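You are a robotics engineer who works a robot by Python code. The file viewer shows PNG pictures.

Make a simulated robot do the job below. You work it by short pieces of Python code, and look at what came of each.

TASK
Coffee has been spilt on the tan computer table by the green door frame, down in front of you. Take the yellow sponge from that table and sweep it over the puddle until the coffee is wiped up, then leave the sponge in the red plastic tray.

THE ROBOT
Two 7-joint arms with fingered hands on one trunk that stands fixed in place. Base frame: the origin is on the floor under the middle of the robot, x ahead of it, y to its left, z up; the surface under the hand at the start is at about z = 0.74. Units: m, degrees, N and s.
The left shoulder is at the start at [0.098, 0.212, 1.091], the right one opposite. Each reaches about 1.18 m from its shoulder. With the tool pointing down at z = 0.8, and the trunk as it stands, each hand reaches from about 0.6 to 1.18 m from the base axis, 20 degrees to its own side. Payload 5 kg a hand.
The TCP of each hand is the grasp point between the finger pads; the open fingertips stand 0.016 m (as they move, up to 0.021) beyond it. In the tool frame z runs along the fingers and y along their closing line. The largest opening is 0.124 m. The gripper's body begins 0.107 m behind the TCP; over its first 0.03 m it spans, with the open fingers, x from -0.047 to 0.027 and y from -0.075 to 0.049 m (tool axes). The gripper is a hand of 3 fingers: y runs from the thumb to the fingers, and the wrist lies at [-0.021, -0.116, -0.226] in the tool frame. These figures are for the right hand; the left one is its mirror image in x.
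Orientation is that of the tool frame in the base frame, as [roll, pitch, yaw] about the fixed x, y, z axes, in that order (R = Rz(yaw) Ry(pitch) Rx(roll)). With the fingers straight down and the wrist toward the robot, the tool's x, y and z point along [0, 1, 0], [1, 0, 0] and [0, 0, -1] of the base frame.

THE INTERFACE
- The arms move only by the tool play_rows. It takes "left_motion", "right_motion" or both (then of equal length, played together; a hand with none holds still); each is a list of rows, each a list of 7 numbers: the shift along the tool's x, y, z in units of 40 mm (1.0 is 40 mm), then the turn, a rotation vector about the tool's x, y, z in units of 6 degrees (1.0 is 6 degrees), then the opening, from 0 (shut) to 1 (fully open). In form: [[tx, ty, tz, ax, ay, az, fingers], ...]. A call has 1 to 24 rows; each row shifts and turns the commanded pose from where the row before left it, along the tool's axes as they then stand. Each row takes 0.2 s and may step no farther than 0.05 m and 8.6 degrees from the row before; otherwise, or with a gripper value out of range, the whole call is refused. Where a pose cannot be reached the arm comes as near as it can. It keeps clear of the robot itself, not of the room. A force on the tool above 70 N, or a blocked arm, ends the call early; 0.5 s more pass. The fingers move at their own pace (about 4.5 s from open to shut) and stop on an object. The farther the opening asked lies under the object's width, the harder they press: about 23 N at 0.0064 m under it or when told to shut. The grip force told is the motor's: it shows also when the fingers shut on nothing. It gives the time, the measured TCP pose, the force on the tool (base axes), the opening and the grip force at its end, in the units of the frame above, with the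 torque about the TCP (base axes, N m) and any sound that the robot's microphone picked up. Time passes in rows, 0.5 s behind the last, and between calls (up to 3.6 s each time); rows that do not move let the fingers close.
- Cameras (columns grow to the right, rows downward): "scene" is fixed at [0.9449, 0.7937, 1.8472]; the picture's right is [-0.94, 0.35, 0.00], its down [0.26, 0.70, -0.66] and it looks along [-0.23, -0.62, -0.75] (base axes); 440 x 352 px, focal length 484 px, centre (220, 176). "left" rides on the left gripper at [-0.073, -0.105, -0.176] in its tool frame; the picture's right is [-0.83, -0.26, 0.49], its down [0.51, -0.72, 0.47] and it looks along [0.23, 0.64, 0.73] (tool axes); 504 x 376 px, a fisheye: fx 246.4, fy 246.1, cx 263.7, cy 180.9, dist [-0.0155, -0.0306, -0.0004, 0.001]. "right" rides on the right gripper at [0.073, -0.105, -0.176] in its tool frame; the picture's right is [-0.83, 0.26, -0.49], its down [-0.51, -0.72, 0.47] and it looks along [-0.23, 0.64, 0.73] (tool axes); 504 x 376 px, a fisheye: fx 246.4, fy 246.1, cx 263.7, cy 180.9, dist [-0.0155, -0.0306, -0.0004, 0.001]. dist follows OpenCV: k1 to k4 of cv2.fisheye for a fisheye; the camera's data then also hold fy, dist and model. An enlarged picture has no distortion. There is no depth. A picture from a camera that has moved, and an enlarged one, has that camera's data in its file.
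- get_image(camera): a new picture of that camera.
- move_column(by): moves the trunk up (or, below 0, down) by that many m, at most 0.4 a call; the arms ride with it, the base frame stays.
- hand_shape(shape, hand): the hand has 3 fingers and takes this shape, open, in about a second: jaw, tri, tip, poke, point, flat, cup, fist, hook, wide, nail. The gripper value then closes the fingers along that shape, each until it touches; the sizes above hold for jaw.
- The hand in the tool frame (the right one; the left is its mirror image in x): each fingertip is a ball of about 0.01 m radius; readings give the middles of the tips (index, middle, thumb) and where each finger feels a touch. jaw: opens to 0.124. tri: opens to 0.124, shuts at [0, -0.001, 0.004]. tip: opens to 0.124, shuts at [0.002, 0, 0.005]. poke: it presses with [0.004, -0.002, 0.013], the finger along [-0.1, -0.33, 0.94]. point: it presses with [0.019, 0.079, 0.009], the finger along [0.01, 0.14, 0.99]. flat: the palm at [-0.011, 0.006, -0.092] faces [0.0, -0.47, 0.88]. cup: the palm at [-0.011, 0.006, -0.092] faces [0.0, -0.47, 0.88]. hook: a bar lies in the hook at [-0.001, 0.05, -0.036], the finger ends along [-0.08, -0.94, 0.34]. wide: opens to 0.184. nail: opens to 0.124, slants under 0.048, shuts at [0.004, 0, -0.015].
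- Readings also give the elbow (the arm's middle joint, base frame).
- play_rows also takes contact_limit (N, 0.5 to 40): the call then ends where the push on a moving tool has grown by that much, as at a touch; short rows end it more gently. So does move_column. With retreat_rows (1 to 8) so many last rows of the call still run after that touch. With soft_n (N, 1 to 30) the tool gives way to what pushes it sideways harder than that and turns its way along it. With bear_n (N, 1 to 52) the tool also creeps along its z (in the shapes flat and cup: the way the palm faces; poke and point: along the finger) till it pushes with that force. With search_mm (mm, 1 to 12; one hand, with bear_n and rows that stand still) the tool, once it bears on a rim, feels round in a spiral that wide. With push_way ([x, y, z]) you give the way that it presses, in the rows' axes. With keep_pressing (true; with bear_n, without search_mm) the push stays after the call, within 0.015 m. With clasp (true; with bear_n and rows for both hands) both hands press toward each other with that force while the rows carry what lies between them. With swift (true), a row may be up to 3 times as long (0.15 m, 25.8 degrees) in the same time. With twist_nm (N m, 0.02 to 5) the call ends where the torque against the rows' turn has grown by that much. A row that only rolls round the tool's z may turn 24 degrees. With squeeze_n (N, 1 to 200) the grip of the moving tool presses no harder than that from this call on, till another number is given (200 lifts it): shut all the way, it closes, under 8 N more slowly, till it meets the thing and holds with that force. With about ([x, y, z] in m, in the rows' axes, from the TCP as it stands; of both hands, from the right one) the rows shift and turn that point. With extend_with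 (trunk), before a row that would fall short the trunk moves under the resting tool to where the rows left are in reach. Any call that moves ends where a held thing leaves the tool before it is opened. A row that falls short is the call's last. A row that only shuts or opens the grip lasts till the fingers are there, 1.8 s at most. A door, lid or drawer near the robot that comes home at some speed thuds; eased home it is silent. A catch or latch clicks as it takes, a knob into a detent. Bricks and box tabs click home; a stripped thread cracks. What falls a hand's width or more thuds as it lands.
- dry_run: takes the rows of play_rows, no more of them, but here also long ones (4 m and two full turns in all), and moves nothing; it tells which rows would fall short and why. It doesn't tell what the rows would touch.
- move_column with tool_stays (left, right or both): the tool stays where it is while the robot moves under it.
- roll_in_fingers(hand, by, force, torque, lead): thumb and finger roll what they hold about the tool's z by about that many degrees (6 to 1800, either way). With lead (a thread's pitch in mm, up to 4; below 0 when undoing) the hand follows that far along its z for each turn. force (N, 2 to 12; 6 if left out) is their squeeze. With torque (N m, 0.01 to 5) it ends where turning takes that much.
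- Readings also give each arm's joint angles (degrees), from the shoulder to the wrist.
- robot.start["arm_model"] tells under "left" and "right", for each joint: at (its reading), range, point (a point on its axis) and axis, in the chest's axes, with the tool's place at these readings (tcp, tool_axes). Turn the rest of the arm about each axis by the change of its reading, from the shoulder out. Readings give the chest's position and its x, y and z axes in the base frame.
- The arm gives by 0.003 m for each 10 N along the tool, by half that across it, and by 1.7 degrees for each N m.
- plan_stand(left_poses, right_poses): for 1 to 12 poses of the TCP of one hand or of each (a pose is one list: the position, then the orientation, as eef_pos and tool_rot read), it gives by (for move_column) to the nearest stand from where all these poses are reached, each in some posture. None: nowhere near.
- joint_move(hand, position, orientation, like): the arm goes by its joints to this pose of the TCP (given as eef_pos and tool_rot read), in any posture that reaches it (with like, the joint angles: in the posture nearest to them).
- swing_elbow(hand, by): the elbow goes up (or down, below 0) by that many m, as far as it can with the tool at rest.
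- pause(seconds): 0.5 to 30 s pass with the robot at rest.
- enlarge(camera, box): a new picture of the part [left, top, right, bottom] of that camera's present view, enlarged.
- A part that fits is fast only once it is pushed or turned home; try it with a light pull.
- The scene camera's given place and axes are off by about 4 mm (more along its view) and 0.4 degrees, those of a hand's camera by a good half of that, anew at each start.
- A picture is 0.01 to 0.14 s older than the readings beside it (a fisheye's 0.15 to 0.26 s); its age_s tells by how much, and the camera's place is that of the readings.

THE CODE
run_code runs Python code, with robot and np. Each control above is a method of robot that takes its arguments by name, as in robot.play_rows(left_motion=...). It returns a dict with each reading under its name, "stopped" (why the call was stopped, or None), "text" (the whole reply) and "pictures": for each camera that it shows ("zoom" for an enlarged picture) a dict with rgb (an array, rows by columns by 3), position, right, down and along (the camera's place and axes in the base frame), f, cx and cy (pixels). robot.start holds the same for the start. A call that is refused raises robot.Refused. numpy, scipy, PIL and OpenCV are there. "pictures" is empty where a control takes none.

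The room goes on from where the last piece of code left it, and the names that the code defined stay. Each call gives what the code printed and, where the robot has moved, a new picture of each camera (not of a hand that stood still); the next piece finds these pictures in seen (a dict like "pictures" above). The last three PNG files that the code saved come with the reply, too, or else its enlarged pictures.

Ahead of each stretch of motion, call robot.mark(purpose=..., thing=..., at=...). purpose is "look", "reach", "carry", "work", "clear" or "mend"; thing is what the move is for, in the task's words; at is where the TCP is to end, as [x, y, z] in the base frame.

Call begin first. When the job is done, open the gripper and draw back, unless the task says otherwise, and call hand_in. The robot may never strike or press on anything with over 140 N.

Request:
begin()

```text
The code runs in /workdir/runs/start0.
clock: 0.0
left_eef_pos: [0.597, 0.302, 1.0471]
left_tool_rot: [-179.9, 0.0, 90.0]
left_contact_force: [-0.9, 0.1, -0.5]
left_moment: [-0.03, 0.02, -0.02]
left_grip_width: 0.1235
left_grip_force: 0.0
left_shape: jaw
left_fingertips: [[-0.0093, 0.0723, 0.0035], [0.0151, 0.0712, 0.0048], [0.0001, -0.0723, 0.0028]]
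left_joint angles: [89.7, 55.5, -15.3, 132.4, 67.2, -114.6, 47.2]
left_elbow: [0.3423, 0.603, 0.9529]
right_eef_pos: [0.8333, -0.2371, 1.0441]
right_tool_rot: [-180.0, 0.0, 90.0]
right_contact_force: [0.7, -0.8, 0.3]
right_moment: [0.01, 0.0, 0.0]
right_grip_width: 0.1238
right_grip_force: 0.0
right_shape: jaw
right_fingertips: [[0.0088, 0.0712, 0.0038], [-0.0158, 0.0724, 0.0045], [0.0001, -0.0714, 0.0016]]
right_joint angles: [115.1, 45.6, -52.6, 100.2, -121.0, 94.5, -137.5]
right_elbow: [0.4493, -0.5371, 1.0444]
trunk travel left (down, up): [-0.28, 0.283]
chest position: [0.0817, 0.0004, 1.1036]
chest axes: [[0.8098, -0.0003, -0.5867], [0.0004, 1.0, 0.0], [0.5867, -0.0002, 0.8098]]
at 0 s; pictures: scene, right, left
```

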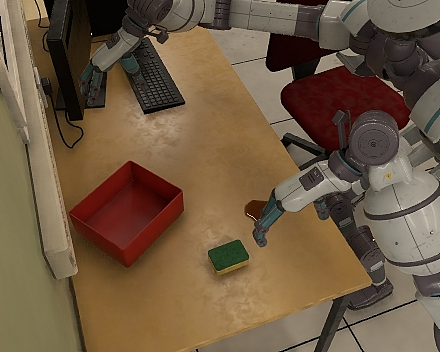

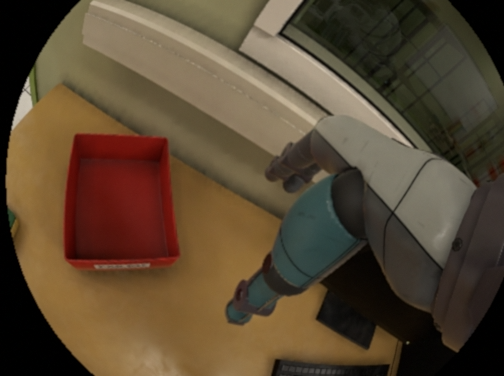

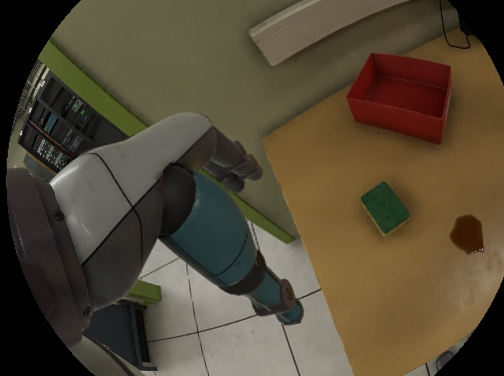

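```python
from PIL import Image
print(robot.start.keys())
for k,p in robot.start['pictures'].items(): print(k,{a:b for a,b in p.items() if a!='rgb'})
z1=robot.enlarge(camera='scene',box=[190,180,300,290])['pictures']['zoom']
z2=robot.enlarge(camera='left',box=[340,160,500,280])['pictures']['zoom']
z3=robot.enlarge(camera='scene',box=[55,145,205,280])['pictures']['zoom']
for z in (z1,z2,z3): print({a:b for a,b in z.items() if a!='rgb'}, z['rgb'].shape)
print(robot.start['arm_model'])
```

```text
dict_keys(['stopped', 'text', 'clock', 'left_eef_pos', 'left_tool_rot', 'left_contact_force', 'left_moment', 'left_grip_width', 'left_grip_force', 'left_shape', 'left_fingertips', 'left_joint angles', 'left_elbow', 'right_eef_pos', 'right_tool_rot', 'right_contact_force', 'right_moment', 'right_grip_width', 'right_grip_force', 'right_shape', 'right_fingertips', 'right_joint angles', 'right_elbow', 'trunk travel left (down, up)', 'chest position', 'chest axes', 'pictures', 'arm_model'])
scene {'position': array([0.9449, 0.7937, 1.8472]), 'right': array([-0.9383,  0.3458,  0.    ]), 'down': array([ 0.2595,  0.7042, -0.6608]), 'along': array([-0.2285, -0.6201, -0.7505]), 'f': 483.6, 'cx': 220.0, 'cy': 176.0, 'age_s': 0.091}
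right {'position': array([ 0.7288, -0.1643,  1.2188]), 'right': array([ 0.2598, -0.8303,  0.493 ]), 'down': array([-0.7226, -0.5059, -0.4711]), 'along': array([ 0.6405, -0.2338, -0.7314]), 'f': 246.4, 'cx': 263.7, 'cy': 180.9, 'fy': 246.1, 'dist': array([-0.0155, -0.0306, -0.0004,  0.001 ]), 'model': 'fisheye', 'age_s': 0.201}
left {'position': array([0.4915, 0.23  , 1.2236]), 'right': array([-0.2623, -0.8302, -0.492 ]), 'down': array([-0.7204,  0.5077, -0.4725]), 'along': array([ 0.6421,  0.2305, -0.7312]), 'f': 246.4, 'cx': 263.7, 'cy': 180.9, 'fy': 246.1, 'dist': array([-0.0155, -0.0306, -0.0004,  0.001 ]), 'model': 'fisheye', 'age_s': 0.212}
{'position': array([0.9449, 0.7937, 1.8472]), 'right': array([-0.9383,  0.3458,  0.    ]), 'down': array([ 0.2595,  0.7042, -0.6608]), 'along': array([-0.2285, -0.6201, -0.7505]), 'f': 1547.4, 'cx': 140.0, 'cy': -12.8, 'age_s': 0.091} (352, 440, 3)
{'position': array([0.4915, 0.23  , 1.2236]), 'right': array([-0.2623, -0.8302, -0.492 ]), 'down': array([-0.7204,  0.5077, -0.4725]), 'along': array([ 0.6421,  0.2305, -0.7312]), 'f': 326.5, 'cx': -105.2, 'cy': 147.0, 'age_s': 0.212} (504, 504, 3)
{'position': array([0.9449, 0.7937, 1.8472]), 'right': array([-0.9383,  0.3458,  0.    ]), 'down': array([ 0.2595,  0.7042, -0.6608]), 'along': array([-0.2285, -0.6201, -0.7505]), 'f': 1260.8, 'cx': 454.7, 'cy': 80.8, 'age_s': 0.091} (352, 440, 3)
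{'left': {'at': [89.68, 55.53, -15.31, 132.41, 67.16, -114.64, 47.15], 'range': [[-66.0, 170.0], [-23.0, 147.0], [-147.0, 147.0], [2.0, 144.0], [-164.0, 164.0], [-115.0, 115.0], [-172.0, 172.0]], 'point': [[0.02, 0.1279, 0.0], [0.02, 0.2117, 0.0], [0.1012, 0.33, -0.0004], [0.2988, 0.6008, 0.0331], [0.2885, 0.5248, 0.1571], [0.2233, 0.3247, 0.3714], [0.2759, 0.3247, 0.3552]], 'axis': [[0.0, -1.0, 0.0], [0.0055, 0.0, 1.0], [-0.566, -0.8244, 0.0031], [0.7937, -0.5459, -0.2685], [0.217, 0.6664, -0.7134], [-0.2156, -0.68, -0.7008], [-0.9558, 0.0002, 0.2939]], 'slides': [False, False, False, False, False, False, False], 'tcp': [0.4494, 0.3033, 0.2566], 'tool_axes': [[0.0002, 1.0, 0.0], [0.8099, -0.0001, 0.5865], [0.5865, -0.0001, -0.8099]]}, 'right': {'at': [115.11, 45.61, -52.62, 100.2, -120.97, 94.51, -137.48], 'range': [[-66.0, 170.0], [-23.0, 147.0], [-147.0, 147.0], [2.0, 144.0], [-164.0, 164.0], [-115.0, 115.0], [-172.0, 172.0]], 'point': [[0.02, -0.128, 0.0], [0.02, -0.2117, 0.0], [0.1109, -0.3143, 0.0426], [0.3322, -0.5336, 0.1704], [0.3761, -0.4602, 0.2885], [0.4183, -0.2579, 0.5063], [0.4708, -0.2579, 0.4902]], 'axis': [[0.0, -1.0, 0.0], [0.4244, 0.0, -0.9055], [0.6334, -0.7146, 0.2969], [-0.73, -0.4247, 0.5355], [0.1404, 0.6737, 0.7256], [-0.1979, 0.7372, -0.6461], [0.9561, -0.0003, -0.2931]], 'slides': [False, False, False, False, False, False, False], 'tcp': [0.6444, -0.2366, 0.3918], 'tool_axes': [[0.0004, 1.0, 0.0001], [0.8095, -0.0004, 0.5871], [0.5871, -0.0001, -0.8095]]}}
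at 0 s; pictures: 002_zoom.png, 003_zoom.png, 004_zoom.png
```

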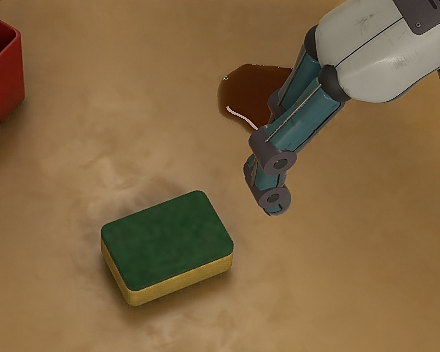

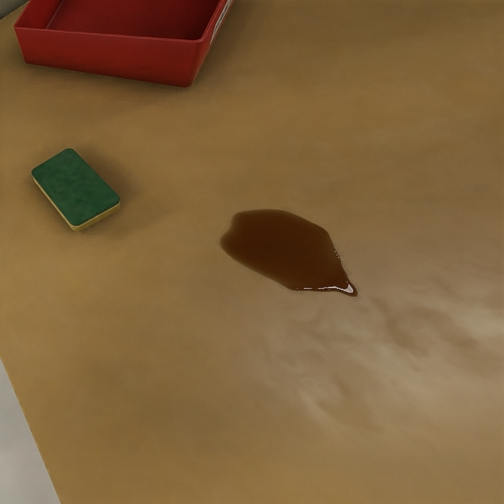

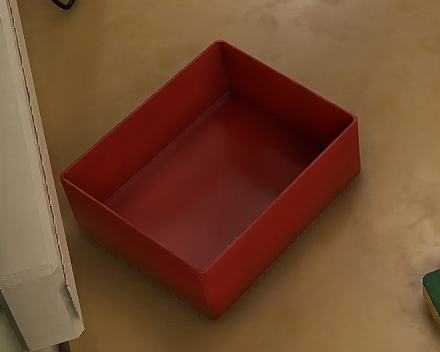

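```python
import cv2
from scipy.spatial.transform import Rotation as Rot
def ray(p,u,v):
    if p.get('model')=='fisheye':
        K=np.array([[p['f'],0,p['cx']],[0,p['fy'],p['cy']],[0,0,1]])
        xd=(u-p['cx'])/p['f']; yd=(v-p['cy'])/p['fy']; td=np.hypot(xd,yd); t=td; k=p['dist']
        for _ in range(50): t=td/(1+k[0]*t**2+k[1]*t**4+k[2]*t**6+k[3]*t**8)
        d=np.sin(t)*(xd*p['right']+yd*p['down'])/td+np.cos(t)*p['along']
    else:
        d=(u-p['cx'])/p['f']*p['right']+(v-p['cy'])/p['f']*p['down']+p['along']
    return np.array(p['position']),d/np.linalg.norm(d)
def onz(p,u,v,z):
    o,d=ray(p,u,v); return o+d*(z-o[2])/d[2]
def tri(*rs):
    A=np.zeros((3,3));b=np.zeros(3)
    for o,d in rs:
        M=np.eye(3)-np.outer(d,d);A+=M;b+=M@o
    x=np.linalg.solve(A,b)
    return x,[np.linalg.norm(np.cross(x-o,d)) for o,d in rs]
def proj(p,X):
    d=np.array(X)-p['position']; x,y,z=d@p['right'],d@p['down'],d@p['along']
    if p.get('model')=='fisheye':
        r=np.hypot(x,y);t=np.arctan2(r,z);k=p['dist'];td=t*(1+k[0]*t**2+k[1]*t**4+k[2]*t**6+k[3]*t**8)
        return np.array([p['cx']+p['f']*td*x/r,p['cy']+p['fy']*td*y/r])
    return np.array([p['cx']+p['f']*x/z,p['cy']+p['f']*y/z])
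np.set_printoptions(precision=4,suppress=True)
zs=robot.enlarge(camera='scene',box=[198,228,262,286])['pictures']['zoom']
zl=robot.enlarge(camera='left',box=[355,175,417,240])['pictures']['zoom']
zp=robot.enlarge(camera='left',box=[440,205,494,262])['pictures']['zoom']
for n,z in (('a',zs),('b',zl),('c',zp)):
    Image.fromarray(z['rgb']).resize((z['rgb'].shape[1]*2,z['rgb'].shape[0]*2),Image.LANCZOS).save(n+'.png')
```

```text
at 0 s; pictures: a.png, b.png, c.png
```

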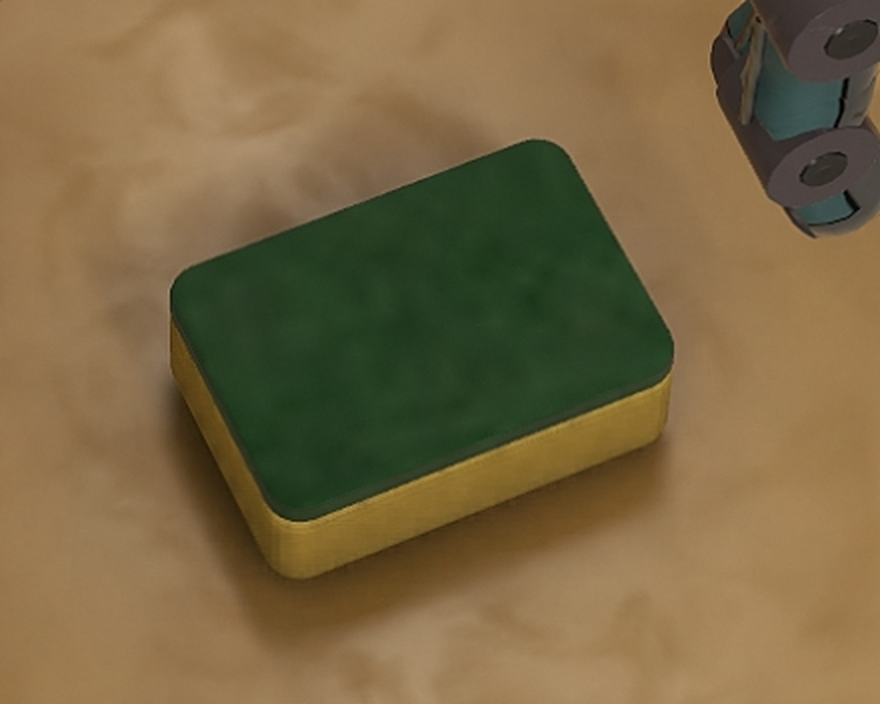

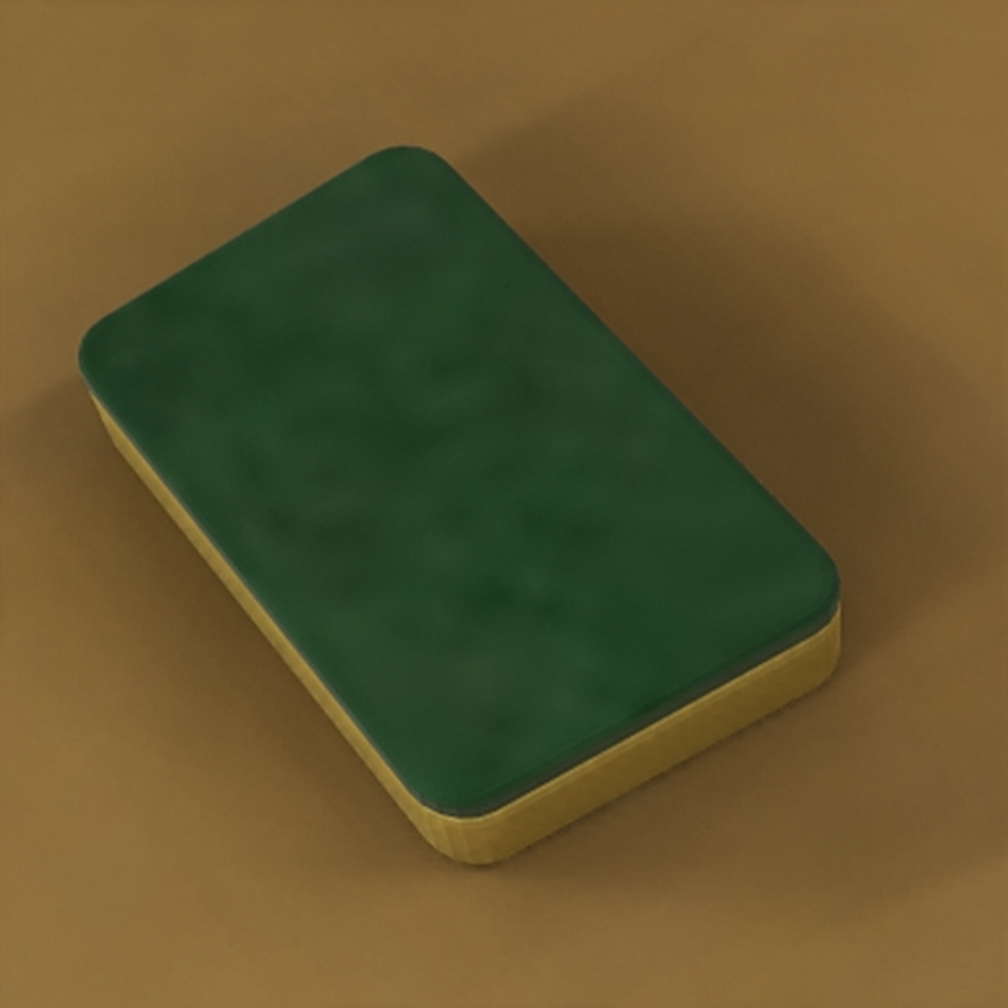

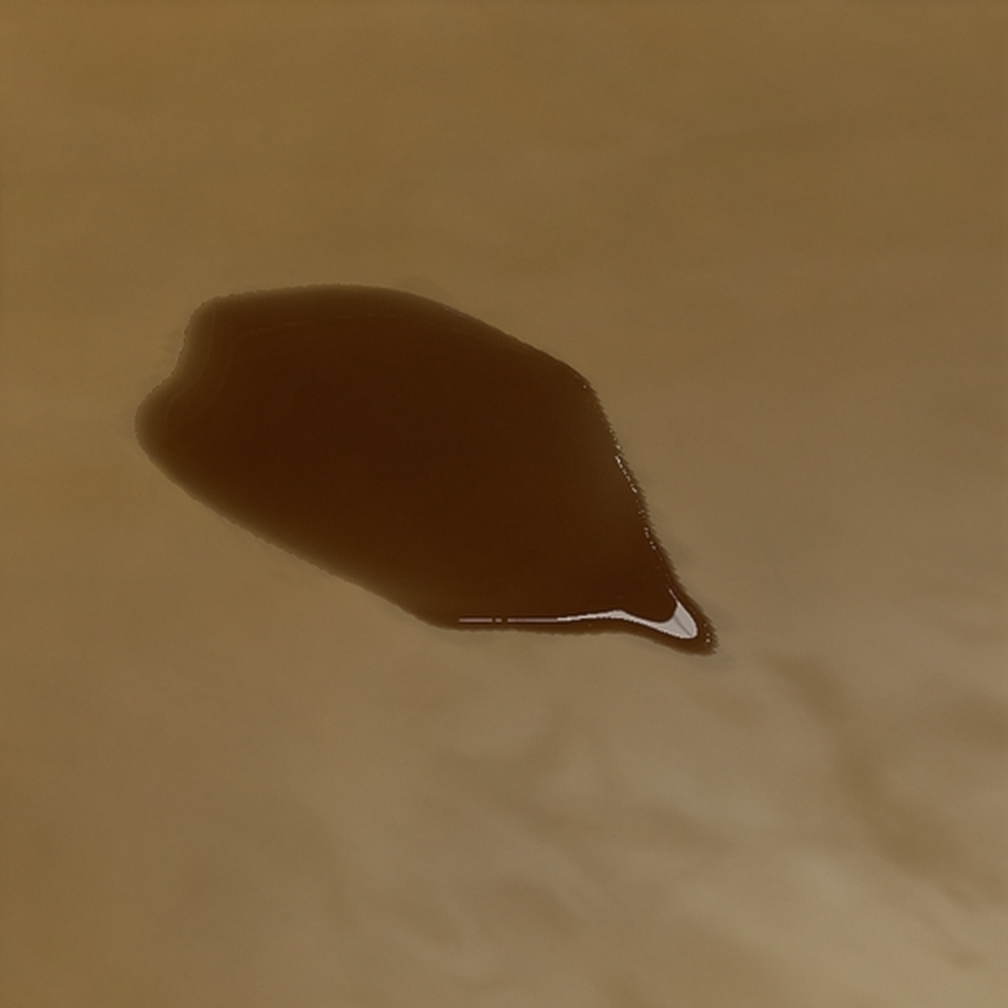

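```python
def isect(l1,l2):
    h=lambda l:np.cross([*l[0],1],[*l[1],1])
    x=np.cross(h(l1),h(l2));return x[:2]/x[2]
AB=((190,266),(520,142));BC=((570,155),(672,340));CD=((320,506),(660,368));DA=((174,310),(270,495))
S=[isect(DA,AB),isect(AB,BC),isect(BC,CD),isect(CD,DA)]
AB=((450,167),(825,555));BC=((820,612),(500,795));CD=((410,785),(88,378));DA=((100,322),(370,156))
L=[isect(DA,AB),isect(AB,BC),isect(BC,CD),isect(CD,DA)]
P=[]
for s,l in zip(S,L):
    x,e=tri(ray(zs,*(s/2)),ray(zl,*(l/2)));print(x,e);P.append(x)
P=np.array(P);print(P.mean(0),[np.linalg.norm(P[i]-P[(i+1)%4]) for i in range(4)])
for z in (0.765,0.77,0.775):
    print(z);print(np.array([onz(zs,*(s/2),z) for s in S]));print(np.array([onz(zl,*(s/2),z) for s in L]))
pud=[(135,420),(175,370),(205,300),(330,283),(430,298),(590,380),(640,490),(680,585),(718,650),(610,632),(440,628),(300,555),(190,495)]
PU=np.array([onz(zp,u/2,v/2,0.74) for u,v in pud]);print(PU)
print([onz(z1,u,v,0.74) for u,v in [(218,95),(225,75),(245,64),(290,68),(225,112),(250,131)]])
# tray
st=robot.start['pictures']
tr=[((220,41),(451,66),(179,257)),((357,117),(443,119),(65,260)),((203,272),(347,97),(74,134)),((61,176),(372,53),(168,138))]
for a,b,c in tr:
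    print('s',onz(z3,*a,0.82),'l',onz(st['left'],*b,0.82),'r',onz(st['right'],*c,0.82))
```

```text
[0.7344 0.1242 0.7465] [np.float64(0.0020767407065263406), np.float64(0.002076740706526503)]
[0.6366 0.1171 0.7442] [np.float64(0.00280679014023095), np.float64(0.0028067901402308837)]
[0.6321 0.1841 0.7455] [np.float64(0.004262479427292483), np.float64(0.00426247942729233)]
[0.7291 0.1918 0.7482] [np.float64(0.0024398514930201024), np.float64(0.0024398514930199806)]
[0.683  0.1543 0.7461] [np.float64(0.0980518689955065), np.float64(0.06720532387178485), np.float64(0.09727958010603621), np.float64(0.06782013699113351)]
0.765
[[0.7387 0.1333 0.765 ]
 [0.6436 0.1271 0.765 ]
 [0.64   0.1912 0.765 ]
 [0.7335 0.1987 0.765 ]]
[[0.7237 0.13   0.765 ]
 [0.6286 0.1243 0.765 ]
 [0.6236 0.1891 0.765 ]
 [0.719  0.195  0.765 ]]
0.77
[[0.7396 0.1363 0.77  ]
 [0.645  0.1302 0.77  ]
 [0.6414 0.194  0.77  ]
 [0.7345 0.2014 0.77  ]]
[[0.7211 0.1311 0.77  ]
 [0.6271 0.1254 0.77  ]
 [0.6221 0.1896 0.77  ]
 [0.7165 0.1954 0.77  ]]
0.775
[[0.7406 0.1394 0.775 ]
 [0.6464 0.1333 0.775 ]
 [0.6428 0.1968 0.775 ]
 [0.7355 0.2042 0.775 ]]
[[0.7186 0.1322 0.775 ]
 [0.6256 0.1266 0.775 ]
 [0.6207 0.19   0.775 ]
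 [0.7141 0.1958 0.775 ]]
[[ 0.5536  0.0699  0.74  ]
 [ 0.5604  0.0543  0.74  ]
 [ 0.5723  0.0367  0.74  ]
 [ 0.5647  0.0134  0.74  ]
 [ 0.5534  0.0009  0.74  ]
 [ 0.5263 -0.0074  0.74  ]
 [ 0.5042  0.0043  0.74  ]
 [ 0.4865  0.0142  0.74  ]
 [ 0.4745  0.0193  0.74  ]
 [ 0.4831  0.0311  0.74  ]
 [ 0.4936  0.0549  0.74  ]
 [ 0.5153  0.065   0.74  ]
 [ 0.5344  0.0732  0.74  ]]
[array([0.5867, 0.0242, 0.74  ]), array([0.5721, 0.0052, 0.74  ]), array([ 0.5501, -0.0002,  0.74  ]), array([0.5134, 0.0182, 0.74  ]), array([0.588 , 0.0439, 0.74  ]), array([0.5752, 0.0708, 0.74  ])]
s [ 0.8576 -0.2012  0.82  ] l [ 0.8473 -0.2161  0.82  ] r [ 0.8409 -0.1992  0.82  ]
s [ 0.7469 -0.0429  0.82  ] l [ 0.7352 -0.0496  0.82  ] r [ 0.7297 -0.0341  0.82  ]
s [0.9427 0.0905 0.82  ] l [0.937 0.085 0.82 ] r [0.9279 0.1016 0.82  ]
s [ 1.0528 -0.0725  0.82  ] l [ 1.0465 -0.0791  0.82  ] r [ 1.0425 -0.0677  0.82  ]
at 0 s; pictures: none, as the robot has not moved
```

```python
from PIL import ImageDraw
def Rm(rpy): return Rot.from_euler('xyz',rpy,degrees=True).as_matrix()
def tips(r,h): return np.array(r[h+'_eef_pos'])+np.array(r[h+'_fingertips'])@Rm(r[h+'_tool_rot']).T
def show(z,name,pts=(),s=2,rad=4):
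    im=Image.fromarray(z['rgb']).resize((z['rgb'].shape[1]*s,z['rgb'].shape[0]*s),Image.LANCZOS);d=ImageDraw.Draw(im)
    for X in pts:
        u,v=proj(z,X)*s;d.ellipse([u-rad,v-rad,u+rad,v+rad],outline=(0,255,255))
    im.save(name)
za=robot.enlarge(camera='scene',box=[240,180,340,260])['pictures']['zoom']
show(za,'a.png',tips(robot.start,'left'),rad=int(2*za['f']*0.01/1.0))
ztl=robot.enlarge(camera='left',box=[340,45,460,150])['pictures']['zoom'];show(ztl,'b.png')
ztr=robot.enlarge(camera='right',box=[55,125,190,275])['pictures']['zoom'];show(ztr,'c.png')
```

```text
at 0 s; pictures: a.png, b.png, c.png
```

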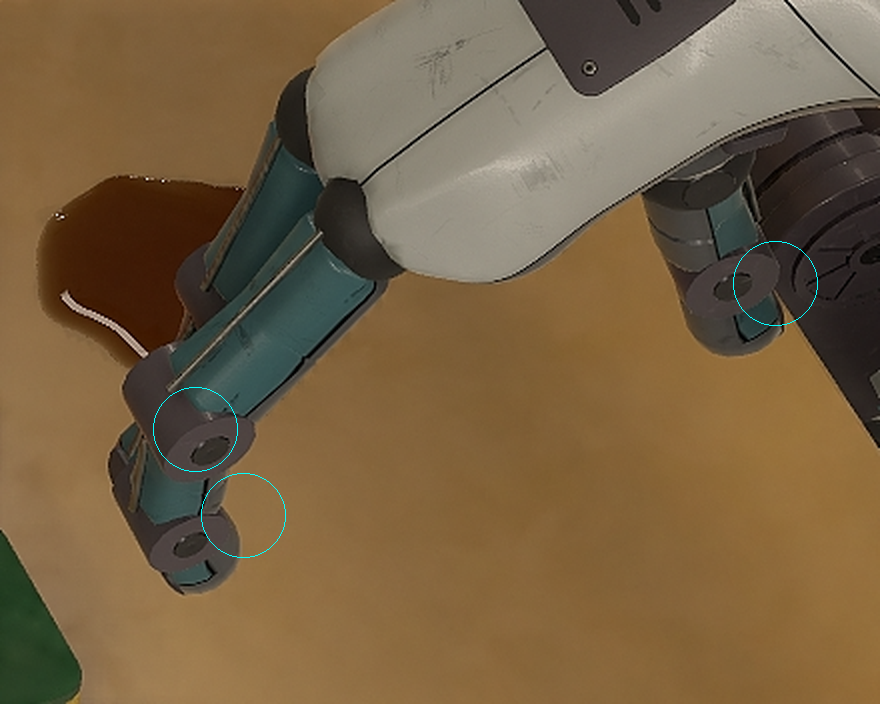

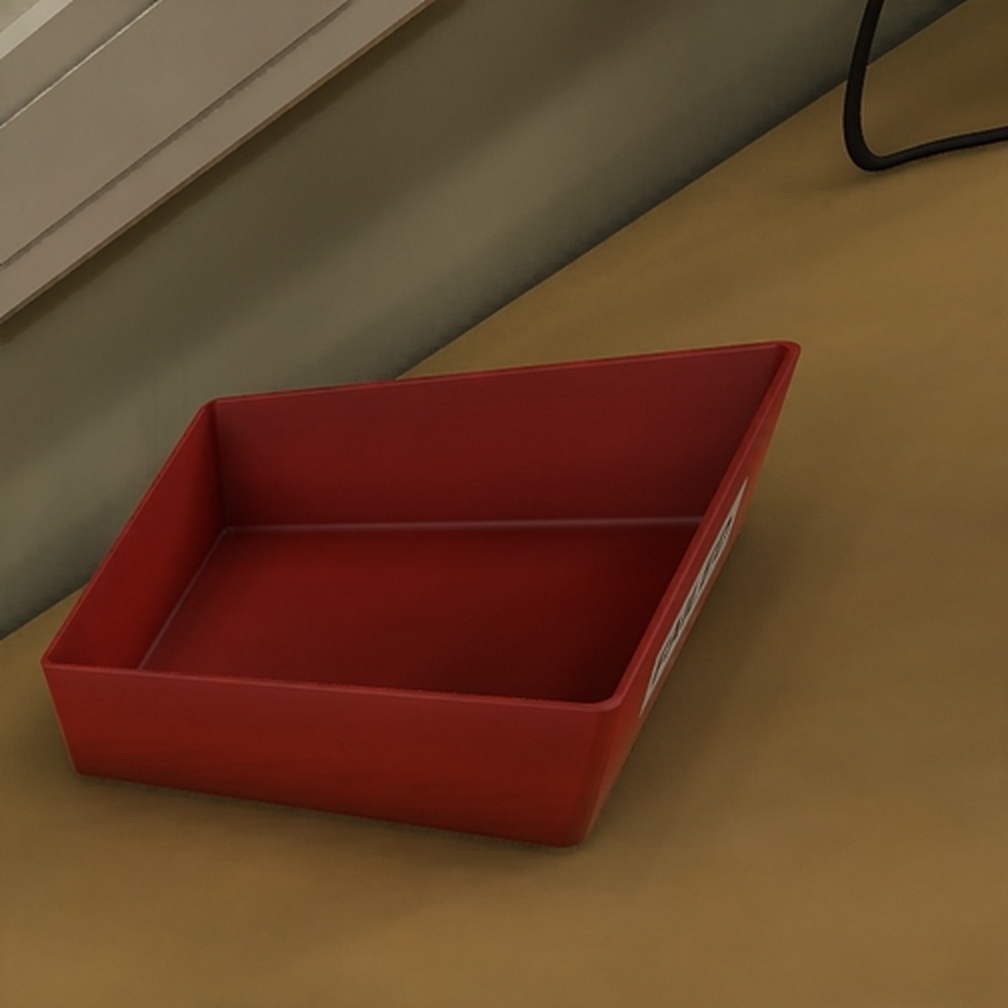

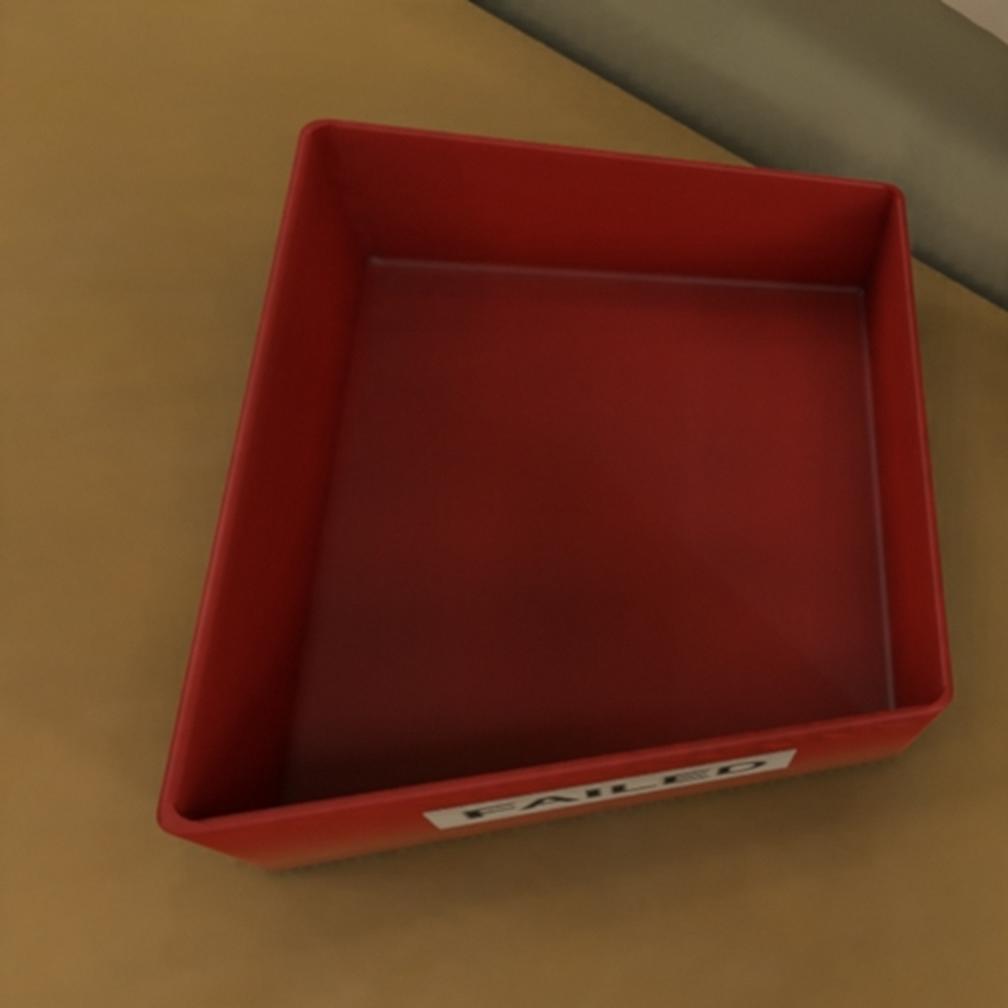

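```python
from scipy.optimize import least_squares
TL=[(793,346),(615,707),(46,662),(211,402)];TR=[(946,700),(168,826),(312,126),(900,190)];TS=[(220,41),(356,117),(203,271),(62,176)]
T=[]
for a,b in zip(TL,TR):
    x,e=tri(ray(ztl,a[0]/2,a[1]/2),ray(ztr,b[0]/2,b[1]/2));print(x,e);T.append(x)
T=np.array(T)
print('floor',tri(ray(ztl,225/2,528/2),ray(ztr,862/2,290/2)))
tp=tips(robot.start,'left')
def corr(p,w):
    q=dict(p);R=Rot.from_rotvec(w[:3]).as_matrix()
    for k in('right','down','along'):q[k]=R@p[k]
    q['position']=p['position']+w[3:];return q
def res(w,pr=False):
    ws,wl,wr=w[:6],w[6:12],w[12:]
    r=[*(ws[:3]/0.007),*(ws[3:]/0.004),*(wl[:3]/0.004),*(wl[3:]/0.0025),*(wr[:3]/0.004),*(wr[3:]/0.0025)]
    for X,uv in((tp[1],(199,554)),(tp[2],(738,315))):
        o,d=ray(corr(za,ws),uv[0]/2,uv[1]/2);r+=list(np.cross(X-o,d)/0.002)
    out=[]
    sets=[(ray(corr(ztl,wl),a[0]/2,a[1]/2),ray(corr(ztr,wr),b[0]/2,b[1]/2),ray(corr(z3,ws),*c)) for a,b,c in zip(TL,TR,TS)]
    sets+=[(ray(corr(zs,ws),*(s/2)),ray(corr(zl,wl),*(l/2))) for s,l in zip(S,L)]
    sets+=[(ray(corr(ztl,wl),225/2,528/2),ray(corr(ztr,wr),862/2,290/2))]
    for rs in sets:
        x,e=tri(*rs);out.append(x)
        for o,d in rs:r+=list(np.cross(x-o,d)/0.0015)
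    out=np.array(out)
    r+=list((out[:4,2]-out[:4,2].mean())/0.001)
    if pr:return out
    return r
sol=least_squares(res,np.zeros(18),x_scale=0.003);W=sol.x;print(W.reshape(3,6),sol.cost)
O=res(W,True);print(O);print('tray',O[:4].mean(0),'sponge',O[4:8].mean(0))
print([np.linalg.norm(O[i]-O[(i+1)%4]) for i in range(4)],[np.linalg.norm(O[4+i]-O[4+(i+1)%4]) for i in range(4)])
e=O[4]-O[5]+O[7]-O[6];print('sponge long axis',np.degrees(np.arctan2(e[1],e[0])))
e=O[3]-O[0]+O[2]-O[1];print('tray long axis',np.degrees(np.arctan2(e[1],e[0])))
# sponge height
c=corr(zs,W[:6]); top=onz(c,480/2,441/2,O[4:8,2].mean())
for h in(0.025,0.03,0.035):print(h,proj(c,top-[0,0,h])*2)
cs=corr(st['scene'],W[:6])
print('table',[onz(cs,u,v,0.74) for u,v in[(372,284),(195,346),(285,150),(210,32),(85,340),(45,110)]])
```

```text
[ 0.8378 -0.1985  0.8313] [np.float64(0.0009149214726636363), np.float64(0.0009149214726633551)]
[ 0.7296 -0.0387  0.8314] [np.float64(0.0012194324089377874), np.float64(0.001219432408937627)]
[0.9222 0.0902 0.8315] [np.float64(5.4160517111618875e-05), np.float64(5.4160517111560355e-05)]
[ 1.0309 -0.0707  0.8308] [np.float64(0.0004277519589892379), np.float64(0.00042775195898899084)]
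floor (array([ 1.0262, -0.0687,  0.7493]), [np.float64(0.00017116738840332953), np.float64(0.00017116738840308656)])
[[-0.003   0.0072 -0.0079 -0.0026 -0.0028 -0.0004]
 [-0.0002 -0.0016  0.0007  0.0018 -0.0002  0.0001]
 [-0.0005 -0.0027  0.0002  0.0012 -0.0014  0.0005]] 4.77658915253379
[[ 0.8408 -0.1997  0.8308]
 [ 0.7325 -0.0401  0.8315]
 [ 0.9263  0.0898  0.8306]
 [ 1.0345 -0.0714  0.8306]
 [ 0.7236  0.1309  0.771 ]
 [ 0.6291  0.1257  0.7725]
 [ 0.625   0.189   0.7703]
 [ 0.719   0.1954  0.7703]
 [ 1.0302 -0.0697  0.7487]]
tray [ 0.8835 -0.0554  0.8309] sponge [0.6742 0.1603 0.771 ]
[np.float64(0.19284344987728239), np.float64(0.2332956330343725), np.float64(0.19416942173514307), np.float64(0.232362142547976)] [np.float64(0.09468904018168184), np.float64(0.06340337388444557), np.float64(0.09420341444860696), np.float64(0.0646766861453122)]
sponge long axis 3.5224799449995428
tray long axis 33.67186064051229
0.025 [476.8025 502.3269]
0.03 [476.2026 514.4372]
0.035 [475.6064 526.476 ]
table [array([0.3544, 0.3535, 0.74  ]), array([0.8307, 0.3479, 0.74  ]), array([ 0.3526, -0.1605,  0.74  ]), array([ 0.3438, -0.8948,  0.74  ]), array([1.0681, 0.2435, 0.74  ]), array([ 1.0503, -0.628 ,  0.74  ])]
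at 0 s; pictures: none, as the robot has not moved
```

```python
from scipy.spatial.transform import Slerp
PU=np.array([onz(corr(zp,W[6:12]),u/2,v/2,0.741) for u,v in pud]);print(PU)
def rows_from(p0,R0,poses):
    rows=[];p=np.array(p0,float);R=R0
    for q,Q,g in poses:
        rows.append([*map(float,R.T@(np.array(q)-p)/0.04),*map(float,np.degrees(Rot.from_matrix(R.T@Q).as_rotvec())/6),float(g)]);p=np.array(q,float);R=Q
    return rows
p0=np.array(robot.start['left_eef_pos']);R0=Rm(robot.start['left_tool_rot'])
D=lambda y:Rm([180,0,y])
for yaw in (3.5,93.5):
    way=[([0.674,0.16,0.85],D(yaw),1),([0.674,0.16,0.765],D(yaw),1),([0.65,0.16,0.79],D(yaw),1),([0.53,0.13,0.765],D(yaw),1),([0.53,-0.06,0.765],D(yaw),1),([0.49,-0.06,0.765],D(yaw),1),([0.49,0.12,0.765],D(yaw),1),([0.56,0.12,0.765],D(yaw),1),([0.6,0.0,0.9],D(yaw),1),([0.884,-0.055,0.9],D(33),1),([0.884,-0.055,0.77],D(33),1)]
    try: print(yaw,robot.dry_run(left_motion=rows_from(p0,R0,way))['text'])
    except robot.Refused as e: print(e)
    print(robot.plan_stand(left_poses=[[*w[0],180,0,yaw] for w in way])['text'])
```

```text
[[ 0.5562  0.0699  0.741 ]
 [ 0.563   0.0543  0.741 ]
 [ 0.5748  0.0367  0.741 ]
 [ 0.5673  0.0135  0.741 ]
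 [ 0.5561  0.001   0.741 ]
 [ 0.5289 -0.0073  0.741 ]
 [ 0.5069  0.0044  0.741 ]
 [ 0.4892  0.0143  0.741 ]
 [ 0.4772  0.0193  0.741 ]
 [ 0.4858  0.0311  0.741 ]
 [ 0.4963  0.0549  0.741 ]
 [ 0.5179  0.0649  0.741 ]
 [ 0.537   0.0732  0.741 ]]
3.5 every row is in reach
left fingertips at the last pose, as now bent (base frame): [[0.915, -0.118, 0.766], [0.936, -0.104, 0.765], [0.844, 0.007, 0.768]]
by: -0.2
93.5 left hand would fall short: row 4, 5, 7, 8 (row 4: joint 4 at its end (1 is at the shoulder); short by 0.022 m and 0.0 degrees; another posture of the arm reaches the last pose; with extend_with the robot looks for a place from which the rows are in reach)
left fingertips at the last pose, as now bent (base frame): [[0.915, -0.118, 0.766], [0.936, -0.104, 0.765], [0.844, 0.007, 0.768]]
by: 0.1
at 0 s; pictures: scene
```

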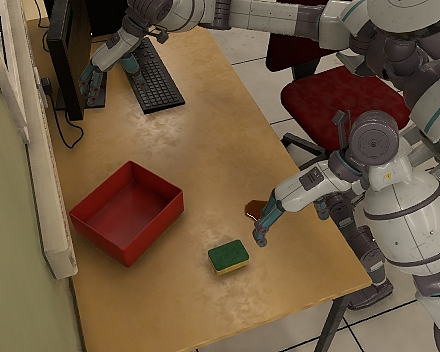

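```python
def ease(n):
    t=np.arange(1,n+1)/n;return 0.5*(t*t*(3-2*t))+0.5*t
def bez(P,s):
    P=[np.array(p,float) for p in P]
    while len(P)>1:P=[(1-s)*a+s*b for a,b in zip(P[:-1],P[1:])]
    return P[0]
cmd=dict(p=p0.copy(),R=R0.copy())
def brief(r):
    print('\n'.join(l for l in r['text'].split('\n') if not l.startswith('right')))
def play(poses,**kw):
    global last
    last=robot.play_rows(left_motion=rows_from(cmd['p'],cmd['R'],poses),**kw)
    cmd['p']=np.array(poses[-1][0],float);cmd['R']=poses[-1][1]
    brief(last);return last
tgt=[0.674,0.160,0.825]
sl=Slerp([0,1],Rot.from_matrix([R0,D(3.5)]))
poses=[(bez([p0,[0.665,0.175,0.98],tgt],s),sl(s).as_matrix(),1-0.22*s) for s in ease(14)]
d=robot.dry_run(left_motion=rows_from(p0,R0,poses))['text'];print(d)
if d.startswith('every'):
    robot.mark(purpose='reach',thing='yellow sponge',at=[0.674,0.160,0.77])
    r=play(poses)
```

```text
every row is in reach
left fingertips at the last pose, as now bent (base frame): [[0.669, 0.09, 0.821], [0.694, 0.091, 0.82], [0.669, 0.233, 0.823]]
clock: 3.3
left_eef_pos: [0.6743, 0.1618, 0.8247]
left_tool_rot: [179.8, -0.2, 3.5]
left_contact_force: [-0.4, 0.3, -0.1]
left_moment: [-0.03, 0.01, -0.03]
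left_grip_width: 0.093
left_grip_force: 0.0
left_shape: jaw
left_fingertips: [[-0.008, 0.0518, 0.0061], [0.0155, 0.0561, 0.0049], [0.0002, -0.0514, 0.0051]]
left_joint angles: [82.4, 44.9, -36.1, 108.7, 90.1, -87.1, -37.6]
left_elbow: [0.3733, 0.5345, 0.8658]
left joints allow a turn about the tool's z of: [150.0, -180.0]
trunk travel left (down, up): [-0.28, 0.283]
chest position: [0.0818, 0.0005, 1.1031]
chest axes: [[0.8096, -0.0002, -0.587], [0.0001, 1.0, -0.0001], [0.587, 0.0, 0.8096]]
at 3 s; pictures: scene, left
```

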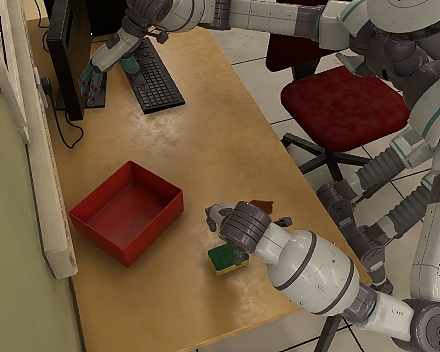

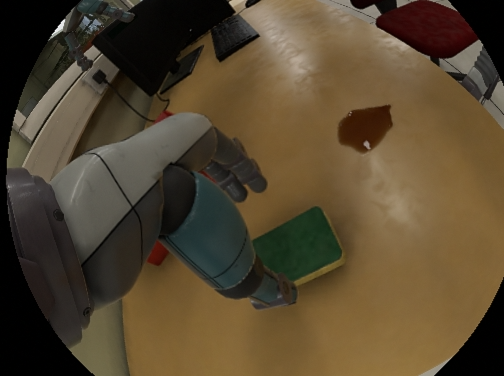

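```python
zl2=robot.enlarge(camera='left',box=[235,185,365,315])['pictures']['zoom'];show(zl2,'a.png',list(O[4:8])+list(O[4:8]-[0,0,0.03]))
rr=robot.enlarge(camera='left',box=[320,85,410,170]);zp2=rr['pictures']['zoom'];show(zp2,'b.png',PU)
print(rr['text'])
```

```text
4.06 times; it has an f, cx and cy of its own
at 3 s; pictures: a.png, b.png
```

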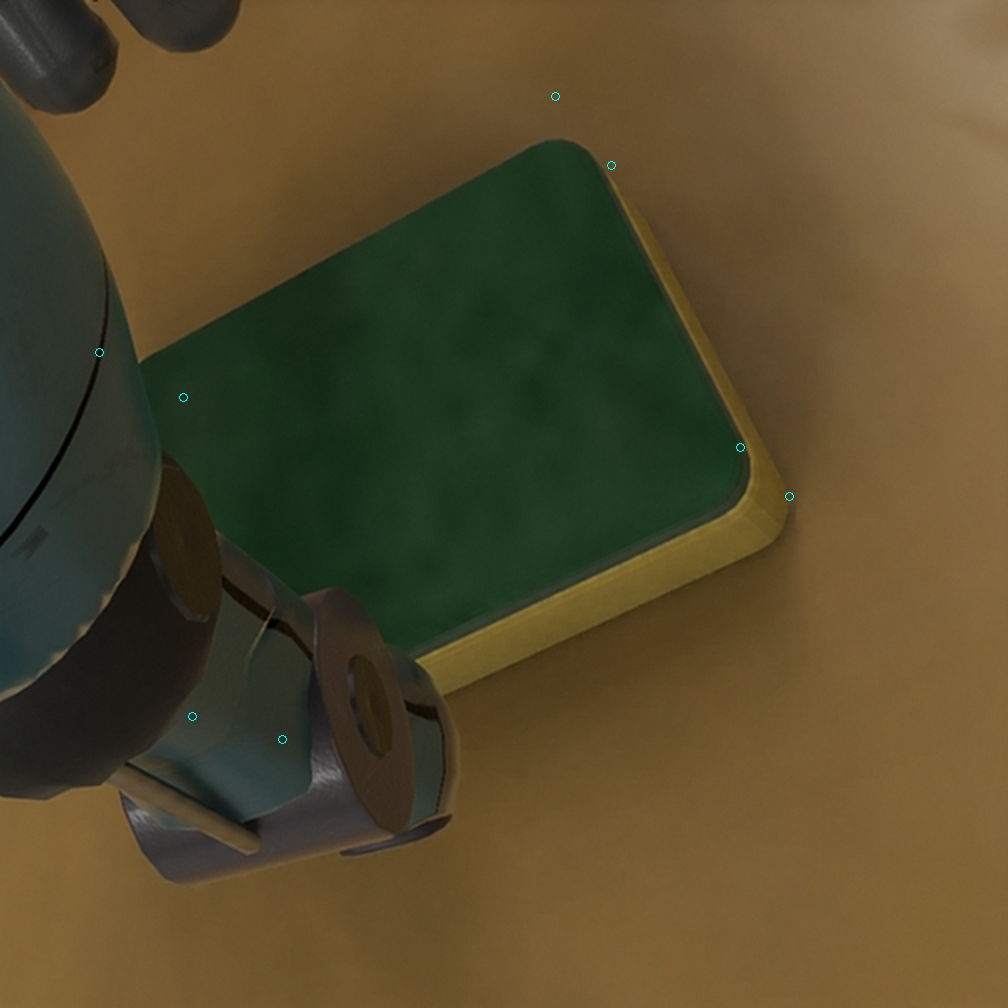

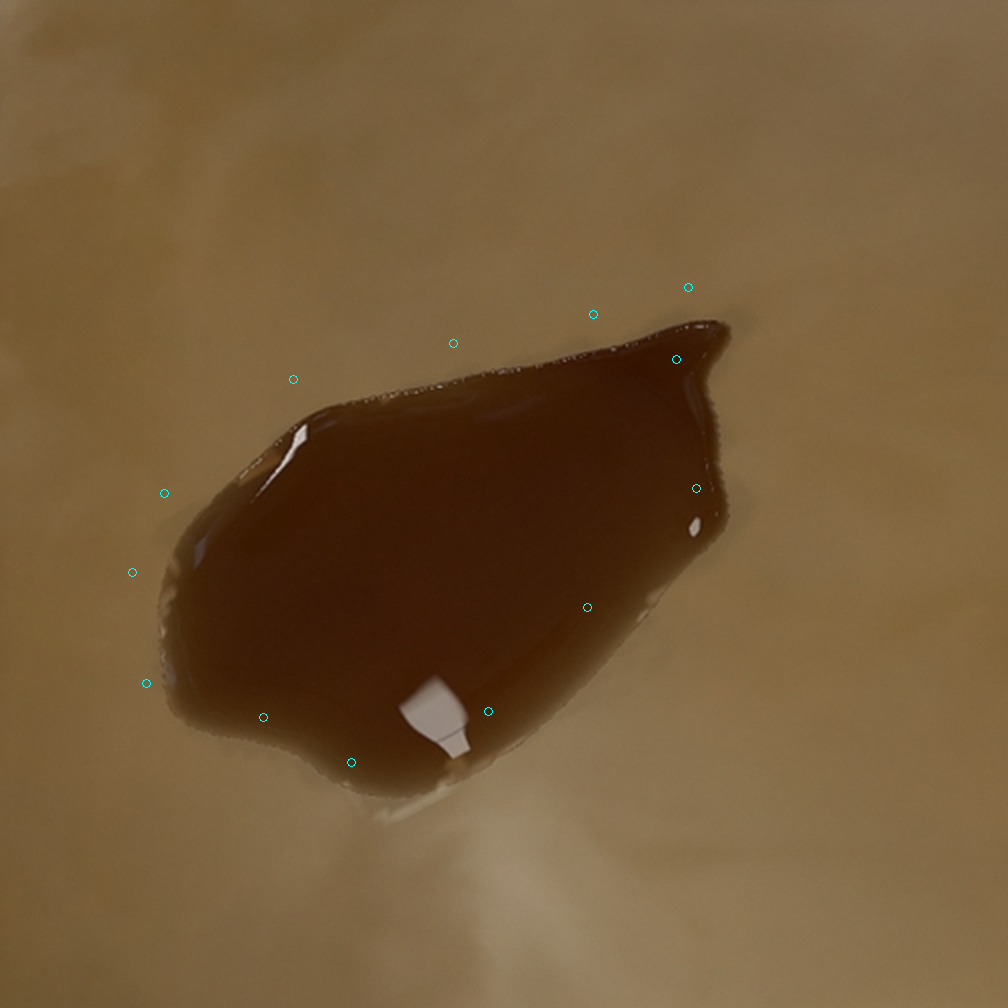

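```python
AB=((142,361),(530,148));BC=((592,160),(745,447));CD=((720,499),(410,651))
for s,l in ((isect(AB,BC),L[1]),(isect(BC,CD),L[2])):
    print(tri(ray(zl2,*(s/2)),ray(zl,*(l/2))),onz(zl2,*(s/2),0.77))
print(onz(zl2,71,180.5,0.77),onz(zl2,205,325.5,0.77))
for a,b in (((728,324),(716,650)),((318,410),(590,380)),((728,525),(440,628)),((175,715),(205,300))):
    print(tri(ray(zp2,a[0]/2,a[1]/2),ray(zp,b[0]/2,b[1]/2)),onz(zp2,a[0]/2,a[1]/2,0.74))
print(zl2['position'],seen['left']['position'],r['pictures']['left']['position'] if 'left' in r['pictures'] else None)
```

```text
(array([0.6308, 0.1225, 0.7565]), [np.float64(0.0003535557249200722), np.float64(0.0003535557249201748)]) [0.6286 0.1304 0.77  ]
(array([0.6266, 0.1884, 0.7529]), [np.float64(0.0005155935505089434), np.float64(0.0005155935505088463)]) [0.6241 0.1938 0.77  ]
[0.7159 0.1356 0.77  ] [0.6815 0.198  0.77  ]
(array([0.4725, 0.016 , 0.7278]), [np.float64(0.002309608667375697), np.float64(0.0023096086673756538)]) [0.4767 0.029  0.74  ]
(array([ 0.5262, -0.0129,  0.7271]), [np.float64(0.0011832617882861958), np.float64(0.001183261788286215)]) [0.5287 0.001  0.74  ]
(array([0.4925, 0.0516, 0.7272]), [np.float64(0.0016915828376147795), np.float64(0.0016915828376148439)]) [0.4964 0.0628 0.74  ]
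(array([0.5734, 0.0319, 0.726 ]), [np.float64(0.0013253995442999158), np.float64(0.0013253995443000572)]) [0.5736 0.0445 0.74  ]
[0.5961 0.262  0.9998] [0.5961 0.262  0.9998] None
at 3 s; pictures: none, as the robot has not moved
```

```python
zs2=robot.enlarge(camera='scene',box=[195,190,305,280])['pictures']['zoom'];show(corr(zs2,W[:6]),'a.png',list(tips(r,'left'))+list(PU))
zf=robot.enlarge(camera='left',box=[190,140,330,320])['pictures']['zoom'];show(zf,'b.png',tips(r,'left'),rad=int(2*zf['f']*0.01/0.235))
g=robot.get_image(camera='left');print(g['text'],{a:b for a,b in g['pictures']['left'].items() if a!='rgb'})
```

```text
taken {'position': array([0.5961, 0.262 , 0.9998]), 'right': array([-0.843 ,  0.2084, -0.496 ]), 'down': array([ 0.4634,  0.7497, -0.4725]), 'along': array([ 0.2733, -0.6281, -0.7285]), 'f': 246.4, 'cx': 263.7, 'cy': 180.9, 'fy': 246.1, 'dist': array([-0.0155, -0.0306, -0.0004,  0.001 ]), 'model': 'fisheye', 'age_s': 0.222}
at 3 s; pictures: a.png, b.png
```

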